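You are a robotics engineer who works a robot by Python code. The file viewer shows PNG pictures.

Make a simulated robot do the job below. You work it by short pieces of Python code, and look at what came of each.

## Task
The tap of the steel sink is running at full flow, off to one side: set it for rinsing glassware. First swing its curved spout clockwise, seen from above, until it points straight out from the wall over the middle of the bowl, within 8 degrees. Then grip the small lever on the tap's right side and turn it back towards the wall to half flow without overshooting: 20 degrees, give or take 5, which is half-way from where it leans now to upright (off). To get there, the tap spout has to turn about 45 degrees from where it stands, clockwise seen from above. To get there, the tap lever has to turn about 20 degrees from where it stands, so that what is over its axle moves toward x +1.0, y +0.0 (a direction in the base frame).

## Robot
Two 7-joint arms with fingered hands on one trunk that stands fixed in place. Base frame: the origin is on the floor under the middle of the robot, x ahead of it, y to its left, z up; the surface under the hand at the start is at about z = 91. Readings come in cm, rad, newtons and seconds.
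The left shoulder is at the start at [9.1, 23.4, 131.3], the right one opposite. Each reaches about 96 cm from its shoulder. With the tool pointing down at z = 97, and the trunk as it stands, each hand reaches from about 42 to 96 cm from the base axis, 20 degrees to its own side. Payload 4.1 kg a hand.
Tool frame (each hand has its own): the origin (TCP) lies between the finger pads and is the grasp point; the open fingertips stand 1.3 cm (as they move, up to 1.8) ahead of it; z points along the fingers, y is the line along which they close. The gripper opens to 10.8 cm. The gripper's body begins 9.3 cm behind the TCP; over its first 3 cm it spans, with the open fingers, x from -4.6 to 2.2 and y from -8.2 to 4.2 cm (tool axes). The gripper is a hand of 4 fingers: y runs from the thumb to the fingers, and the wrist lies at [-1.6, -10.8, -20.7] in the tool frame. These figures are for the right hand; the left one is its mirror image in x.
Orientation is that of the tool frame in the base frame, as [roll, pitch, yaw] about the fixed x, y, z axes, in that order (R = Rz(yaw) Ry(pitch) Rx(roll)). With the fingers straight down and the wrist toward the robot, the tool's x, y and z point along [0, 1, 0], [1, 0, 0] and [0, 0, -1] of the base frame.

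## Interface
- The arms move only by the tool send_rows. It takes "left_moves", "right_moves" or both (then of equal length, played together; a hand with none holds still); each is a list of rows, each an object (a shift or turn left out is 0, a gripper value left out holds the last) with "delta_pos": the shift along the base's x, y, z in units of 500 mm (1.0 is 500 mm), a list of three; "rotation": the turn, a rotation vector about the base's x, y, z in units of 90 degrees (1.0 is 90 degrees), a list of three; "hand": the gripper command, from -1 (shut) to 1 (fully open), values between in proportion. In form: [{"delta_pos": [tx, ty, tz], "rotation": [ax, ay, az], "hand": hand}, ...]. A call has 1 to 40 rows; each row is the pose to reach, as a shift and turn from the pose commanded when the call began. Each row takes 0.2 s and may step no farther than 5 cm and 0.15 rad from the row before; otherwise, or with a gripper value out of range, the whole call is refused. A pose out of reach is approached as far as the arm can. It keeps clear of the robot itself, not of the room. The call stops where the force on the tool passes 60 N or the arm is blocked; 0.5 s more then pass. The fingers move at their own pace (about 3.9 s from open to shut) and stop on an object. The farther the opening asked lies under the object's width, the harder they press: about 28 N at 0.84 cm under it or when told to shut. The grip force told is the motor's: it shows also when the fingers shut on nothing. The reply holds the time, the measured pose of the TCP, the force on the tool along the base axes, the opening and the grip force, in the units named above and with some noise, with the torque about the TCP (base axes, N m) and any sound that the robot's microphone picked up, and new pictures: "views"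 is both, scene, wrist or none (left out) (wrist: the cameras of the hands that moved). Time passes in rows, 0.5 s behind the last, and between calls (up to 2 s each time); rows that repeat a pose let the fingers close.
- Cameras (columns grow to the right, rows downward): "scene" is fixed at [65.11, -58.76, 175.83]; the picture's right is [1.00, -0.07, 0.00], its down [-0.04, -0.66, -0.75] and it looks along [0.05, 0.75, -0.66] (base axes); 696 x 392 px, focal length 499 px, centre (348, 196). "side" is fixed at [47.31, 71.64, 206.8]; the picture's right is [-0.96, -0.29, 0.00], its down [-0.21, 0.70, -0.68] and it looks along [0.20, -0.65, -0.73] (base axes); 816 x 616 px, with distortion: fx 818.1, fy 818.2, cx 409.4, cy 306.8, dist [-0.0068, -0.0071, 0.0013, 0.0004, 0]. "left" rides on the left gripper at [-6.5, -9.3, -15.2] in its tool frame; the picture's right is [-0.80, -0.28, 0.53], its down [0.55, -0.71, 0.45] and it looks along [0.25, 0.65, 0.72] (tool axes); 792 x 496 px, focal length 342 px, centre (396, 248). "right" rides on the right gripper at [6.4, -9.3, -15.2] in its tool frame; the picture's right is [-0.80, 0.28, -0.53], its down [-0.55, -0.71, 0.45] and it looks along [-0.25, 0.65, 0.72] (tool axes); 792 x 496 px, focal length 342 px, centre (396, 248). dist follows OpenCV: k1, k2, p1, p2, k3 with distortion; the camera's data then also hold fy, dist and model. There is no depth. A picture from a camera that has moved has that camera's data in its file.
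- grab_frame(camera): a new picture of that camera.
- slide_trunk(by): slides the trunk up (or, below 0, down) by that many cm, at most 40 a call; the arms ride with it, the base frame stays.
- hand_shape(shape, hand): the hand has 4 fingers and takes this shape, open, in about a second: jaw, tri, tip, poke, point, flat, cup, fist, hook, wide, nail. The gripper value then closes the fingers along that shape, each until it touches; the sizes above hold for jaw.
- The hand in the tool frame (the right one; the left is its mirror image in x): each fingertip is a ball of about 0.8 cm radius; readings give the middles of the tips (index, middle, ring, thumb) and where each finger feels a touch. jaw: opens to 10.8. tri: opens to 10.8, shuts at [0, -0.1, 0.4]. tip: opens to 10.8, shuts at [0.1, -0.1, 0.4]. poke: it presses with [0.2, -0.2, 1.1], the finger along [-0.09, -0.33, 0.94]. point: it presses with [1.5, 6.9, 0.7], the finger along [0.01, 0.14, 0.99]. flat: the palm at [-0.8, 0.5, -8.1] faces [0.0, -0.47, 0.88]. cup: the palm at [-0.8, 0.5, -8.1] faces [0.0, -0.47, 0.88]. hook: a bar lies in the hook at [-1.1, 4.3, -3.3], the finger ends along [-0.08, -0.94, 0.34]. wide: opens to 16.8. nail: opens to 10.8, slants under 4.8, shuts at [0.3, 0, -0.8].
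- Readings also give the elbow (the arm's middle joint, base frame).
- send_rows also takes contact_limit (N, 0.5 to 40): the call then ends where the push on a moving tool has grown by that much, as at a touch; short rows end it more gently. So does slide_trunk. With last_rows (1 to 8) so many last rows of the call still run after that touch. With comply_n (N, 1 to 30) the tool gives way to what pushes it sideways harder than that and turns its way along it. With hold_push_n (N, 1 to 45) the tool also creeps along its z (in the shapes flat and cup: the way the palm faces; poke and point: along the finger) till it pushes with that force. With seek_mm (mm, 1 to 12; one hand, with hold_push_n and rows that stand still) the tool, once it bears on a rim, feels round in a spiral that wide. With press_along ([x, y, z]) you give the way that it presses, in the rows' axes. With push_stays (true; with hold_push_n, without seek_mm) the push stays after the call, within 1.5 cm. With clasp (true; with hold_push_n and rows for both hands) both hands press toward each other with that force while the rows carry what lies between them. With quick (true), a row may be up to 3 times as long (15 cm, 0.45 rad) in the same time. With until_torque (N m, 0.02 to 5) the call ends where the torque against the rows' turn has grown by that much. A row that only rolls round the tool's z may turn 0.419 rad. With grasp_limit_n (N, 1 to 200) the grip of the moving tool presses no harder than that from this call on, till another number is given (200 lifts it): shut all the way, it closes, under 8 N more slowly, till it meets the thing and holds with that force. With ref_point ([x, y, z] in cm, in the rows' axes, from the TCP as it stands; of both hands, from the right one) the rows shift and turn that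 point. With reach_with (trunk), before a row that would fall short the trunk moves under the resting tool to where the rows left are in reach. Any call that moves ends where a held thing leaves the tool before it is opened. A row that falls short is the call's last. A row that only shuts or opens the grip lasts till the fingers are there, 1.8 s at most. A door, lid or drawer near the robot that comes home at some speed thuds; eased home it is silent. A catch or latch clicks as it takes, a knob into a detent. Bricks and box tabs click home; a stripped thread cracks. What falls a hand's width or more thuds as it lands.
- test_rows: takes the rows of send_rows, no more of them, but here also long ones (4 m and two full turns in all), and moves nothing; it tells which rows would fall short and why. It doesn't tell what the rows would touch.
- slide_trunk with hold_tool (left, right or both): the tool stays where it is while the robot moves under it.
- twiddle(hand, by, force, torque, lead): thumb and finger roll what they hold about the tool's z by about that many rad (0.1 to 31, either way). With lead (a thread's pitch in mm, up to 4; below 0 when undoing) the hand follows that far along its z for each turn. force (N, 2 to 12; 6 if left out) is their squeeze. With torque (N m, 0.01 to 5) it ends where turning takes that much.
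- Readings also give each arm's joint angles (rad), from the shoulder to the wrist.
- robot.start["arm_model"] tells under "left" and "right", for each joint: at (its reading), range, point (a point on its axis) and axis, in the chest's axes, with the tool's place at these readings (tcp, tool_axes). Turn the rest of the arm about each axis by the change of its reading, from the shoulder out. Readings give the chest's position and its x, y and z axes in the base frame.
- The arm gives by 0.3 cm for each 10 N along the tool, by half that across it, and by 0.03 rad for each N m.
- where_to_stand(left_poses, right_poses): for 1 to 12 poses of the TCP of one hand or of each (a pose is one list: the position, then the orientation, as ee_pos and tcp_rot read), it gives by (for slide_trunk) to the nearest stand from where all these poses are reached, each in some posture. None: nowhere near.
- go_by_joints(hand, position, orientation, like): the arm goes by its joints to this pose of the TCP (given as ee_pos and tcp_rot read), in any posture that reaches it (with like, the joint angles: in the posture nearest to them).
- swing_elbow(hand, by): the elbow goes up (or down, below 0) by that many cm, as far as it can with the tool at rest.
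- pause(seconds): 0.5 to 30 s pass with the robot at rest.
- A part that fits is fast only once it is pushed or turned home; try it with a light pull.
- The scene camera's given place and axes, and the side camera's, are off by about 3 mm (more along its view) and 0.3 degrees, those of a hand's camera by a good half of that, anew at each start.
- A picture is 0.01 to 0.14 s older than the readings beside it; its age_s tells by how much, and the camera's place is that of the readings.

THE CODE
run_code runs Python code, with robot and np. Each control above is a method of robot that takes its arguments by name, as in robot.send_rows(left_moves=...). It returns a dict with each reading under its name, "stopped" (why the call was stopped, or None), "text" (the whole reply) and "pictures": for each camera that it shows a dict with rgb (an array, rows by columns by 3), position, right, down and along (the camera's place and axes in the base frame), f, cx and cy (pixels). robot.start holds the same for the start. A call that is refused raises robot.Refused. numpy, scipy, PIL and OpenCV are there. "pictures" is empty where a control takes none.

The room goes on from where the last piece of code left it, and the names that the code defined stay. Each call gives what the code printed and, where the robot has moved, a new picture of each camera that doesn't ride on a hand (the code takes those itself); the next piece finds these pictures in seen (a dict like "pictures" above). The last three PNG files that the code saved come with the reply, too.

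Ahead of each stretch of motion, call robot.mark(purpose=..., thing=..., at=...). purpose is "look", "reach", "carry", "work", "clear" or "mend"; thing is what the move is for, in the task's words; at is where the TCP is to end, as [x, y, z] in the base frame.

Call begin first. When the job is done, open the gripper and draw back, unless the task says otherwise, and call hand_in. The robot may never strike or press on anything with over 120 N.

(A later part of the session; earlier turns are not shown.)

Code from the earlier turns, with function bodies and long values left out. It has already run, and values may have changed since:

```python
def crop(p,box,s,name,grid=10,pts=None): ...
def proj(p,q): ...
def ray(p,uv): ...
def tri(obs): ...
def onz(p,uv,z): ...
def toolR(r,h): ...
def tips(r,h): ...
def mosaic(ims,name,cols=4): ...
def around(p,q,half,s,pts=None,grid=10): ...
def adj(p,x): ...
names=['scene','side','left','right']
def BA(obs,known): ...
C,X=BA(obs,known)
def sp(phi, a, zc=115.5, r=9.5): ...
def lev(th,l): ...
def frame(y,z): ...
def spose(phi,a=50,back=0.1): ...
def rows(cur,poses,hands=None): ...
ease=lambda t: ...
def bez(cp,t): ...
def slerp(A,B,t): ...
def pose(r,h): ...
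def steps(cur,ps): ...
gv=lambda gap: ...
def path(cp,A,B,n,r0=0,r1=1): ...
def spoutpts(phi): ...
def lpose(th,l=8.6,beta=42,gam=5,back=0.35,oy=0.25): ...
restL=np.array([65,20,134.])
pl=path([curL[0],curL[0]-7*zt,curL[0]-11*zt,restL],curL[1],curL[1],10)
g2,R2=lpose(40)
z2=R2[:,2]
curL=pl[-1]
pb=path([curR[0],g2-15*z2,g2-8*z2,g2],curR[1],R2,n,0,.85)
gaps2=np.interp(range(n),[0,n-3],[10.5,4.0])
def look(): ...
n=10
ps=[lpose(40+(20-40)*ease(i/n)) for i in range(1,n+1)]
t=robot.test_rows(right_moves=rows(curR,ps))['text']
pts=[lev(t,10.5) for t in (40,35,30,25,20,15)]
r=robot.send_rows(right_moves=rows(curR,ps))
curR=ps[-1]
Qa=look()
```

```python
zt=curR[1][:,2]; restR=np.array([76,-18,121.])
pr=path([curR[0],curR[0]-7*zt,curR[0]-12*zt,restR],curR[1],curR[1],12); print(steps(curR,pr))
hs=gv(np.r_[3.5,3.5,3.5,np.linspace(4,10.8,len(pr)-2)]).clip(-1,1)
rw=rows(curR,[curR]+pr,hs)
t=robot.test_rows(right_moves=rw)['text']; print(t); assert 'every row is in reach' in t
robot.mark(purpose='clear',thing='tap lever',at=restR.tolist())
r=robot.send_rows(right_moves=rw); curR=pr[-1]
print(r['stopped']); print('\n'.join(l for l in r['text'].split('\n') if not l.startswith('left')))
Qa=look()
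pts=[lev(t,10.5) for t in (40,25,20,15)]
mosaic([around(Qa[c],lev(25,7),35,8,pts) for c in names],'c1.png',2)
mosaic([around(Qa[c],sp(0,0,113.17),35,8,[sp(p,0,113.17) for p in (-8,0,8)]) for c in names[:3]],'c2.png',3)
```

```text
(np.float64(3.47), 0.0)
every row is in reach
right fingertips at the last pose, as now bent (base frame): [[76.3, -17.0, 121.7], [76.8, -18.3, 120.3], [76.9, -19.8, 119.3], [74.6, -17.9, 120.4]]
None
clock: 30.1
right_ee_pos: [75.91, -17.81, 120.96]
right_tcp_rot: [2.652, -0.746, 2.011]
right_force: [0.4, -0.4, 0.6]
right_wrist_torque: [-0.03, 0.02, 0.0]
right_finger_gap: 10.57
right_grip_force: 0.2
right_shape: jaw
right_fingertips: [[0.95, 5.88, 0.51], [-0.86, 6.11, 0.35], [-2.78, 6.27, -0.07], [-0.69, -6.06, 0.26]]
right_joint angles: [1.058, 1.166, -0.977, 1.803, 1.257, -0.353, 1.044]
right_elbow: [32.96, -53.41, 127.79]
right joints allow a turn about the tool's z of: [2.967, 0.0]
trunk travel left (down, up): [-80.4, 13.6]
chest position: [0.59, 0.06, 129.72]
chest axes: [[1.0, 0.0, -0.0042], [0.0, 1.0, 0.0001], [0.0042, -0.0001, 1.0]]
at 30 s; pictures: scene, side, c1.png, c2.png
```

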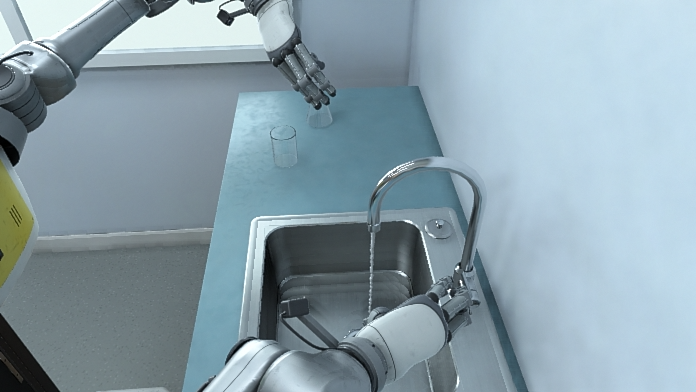

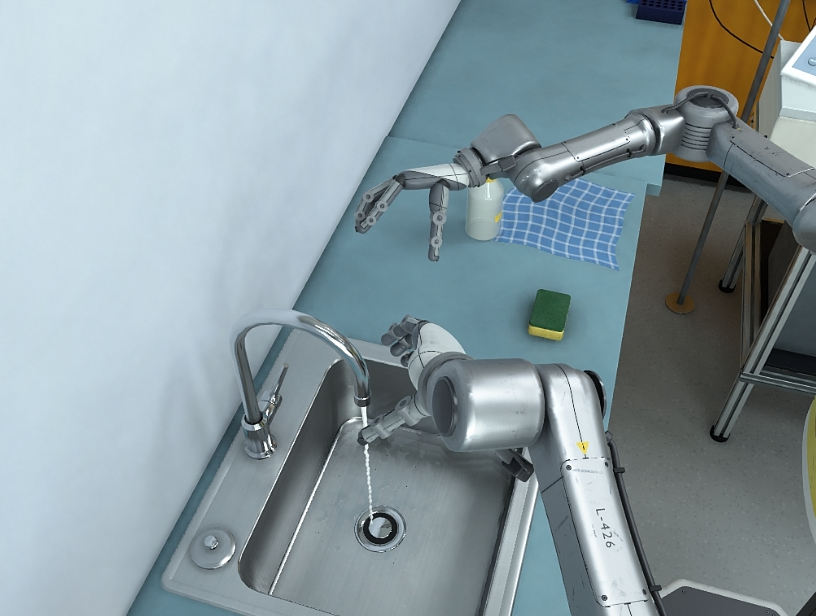

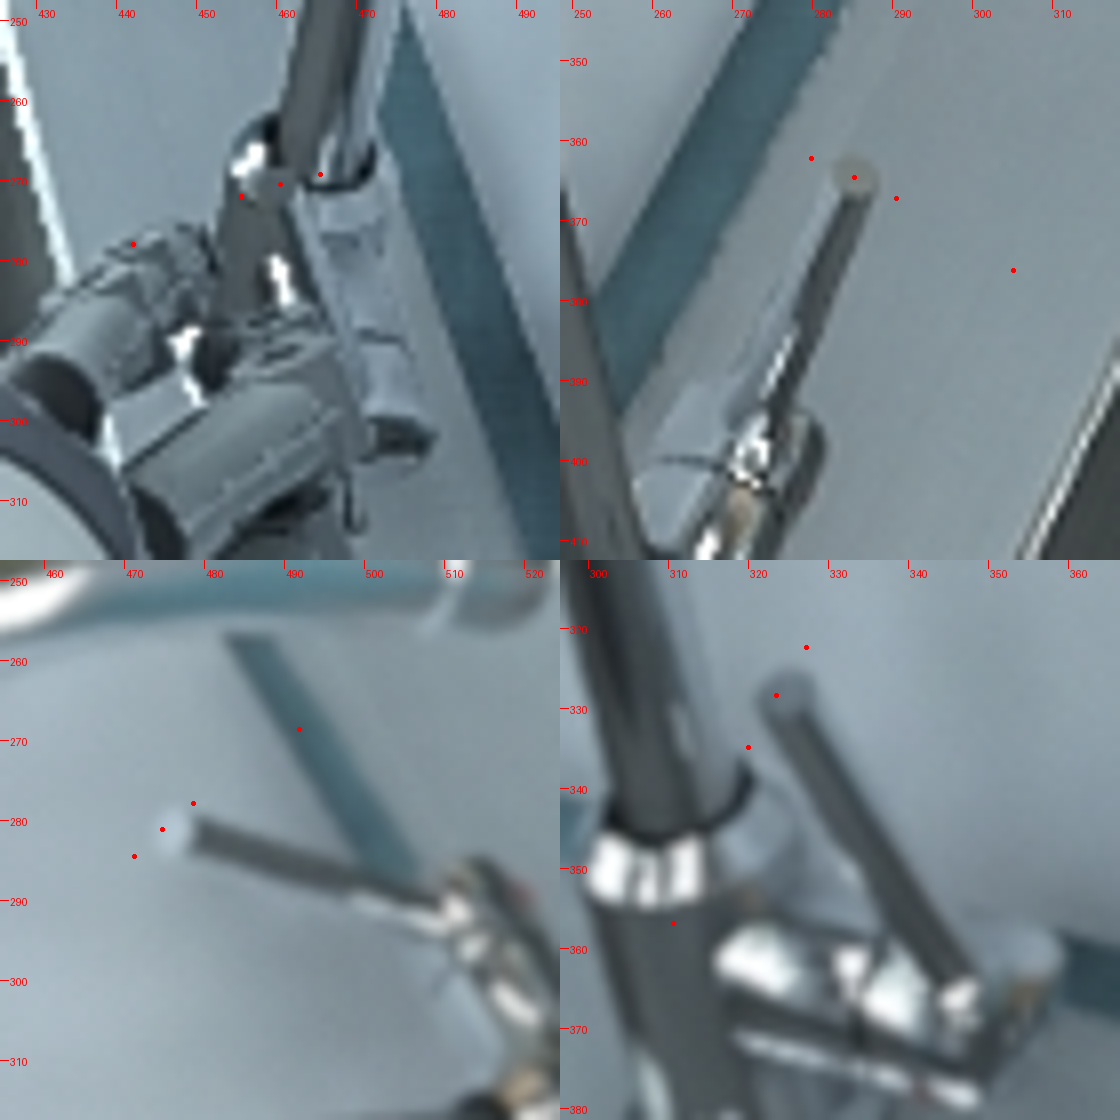

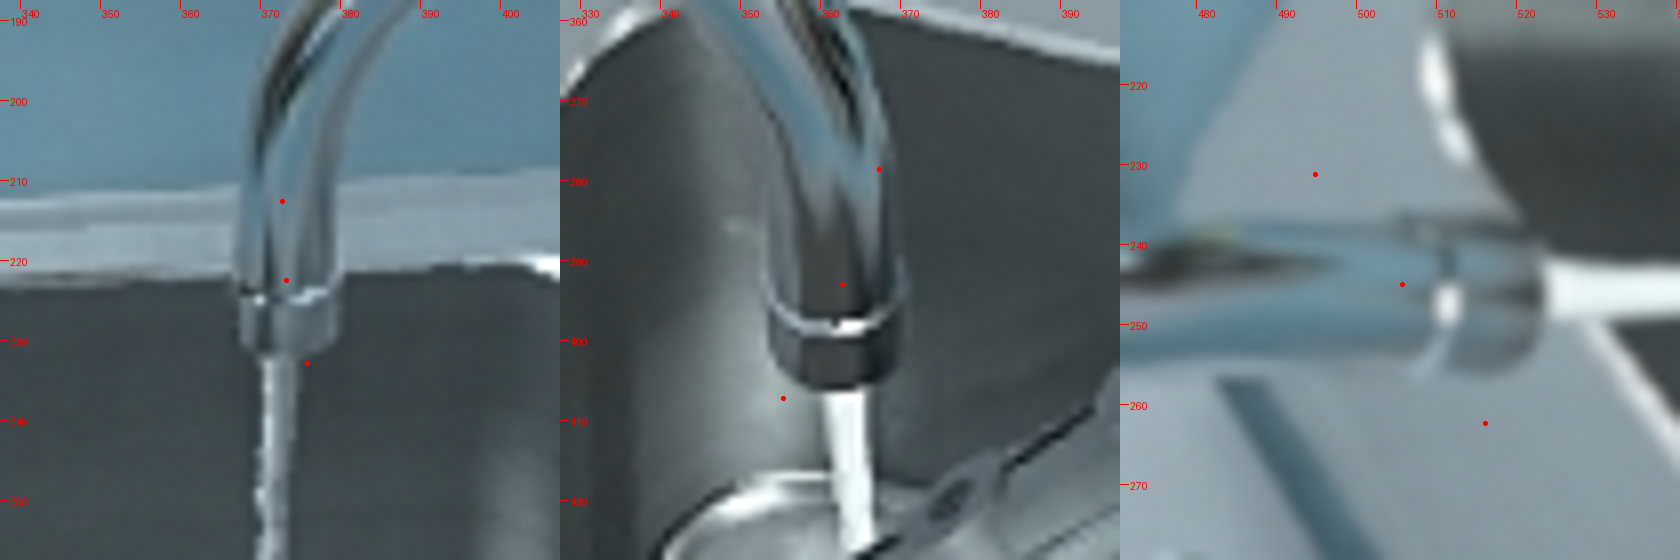

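Request:
hand_in()

```text
Handed in.
```

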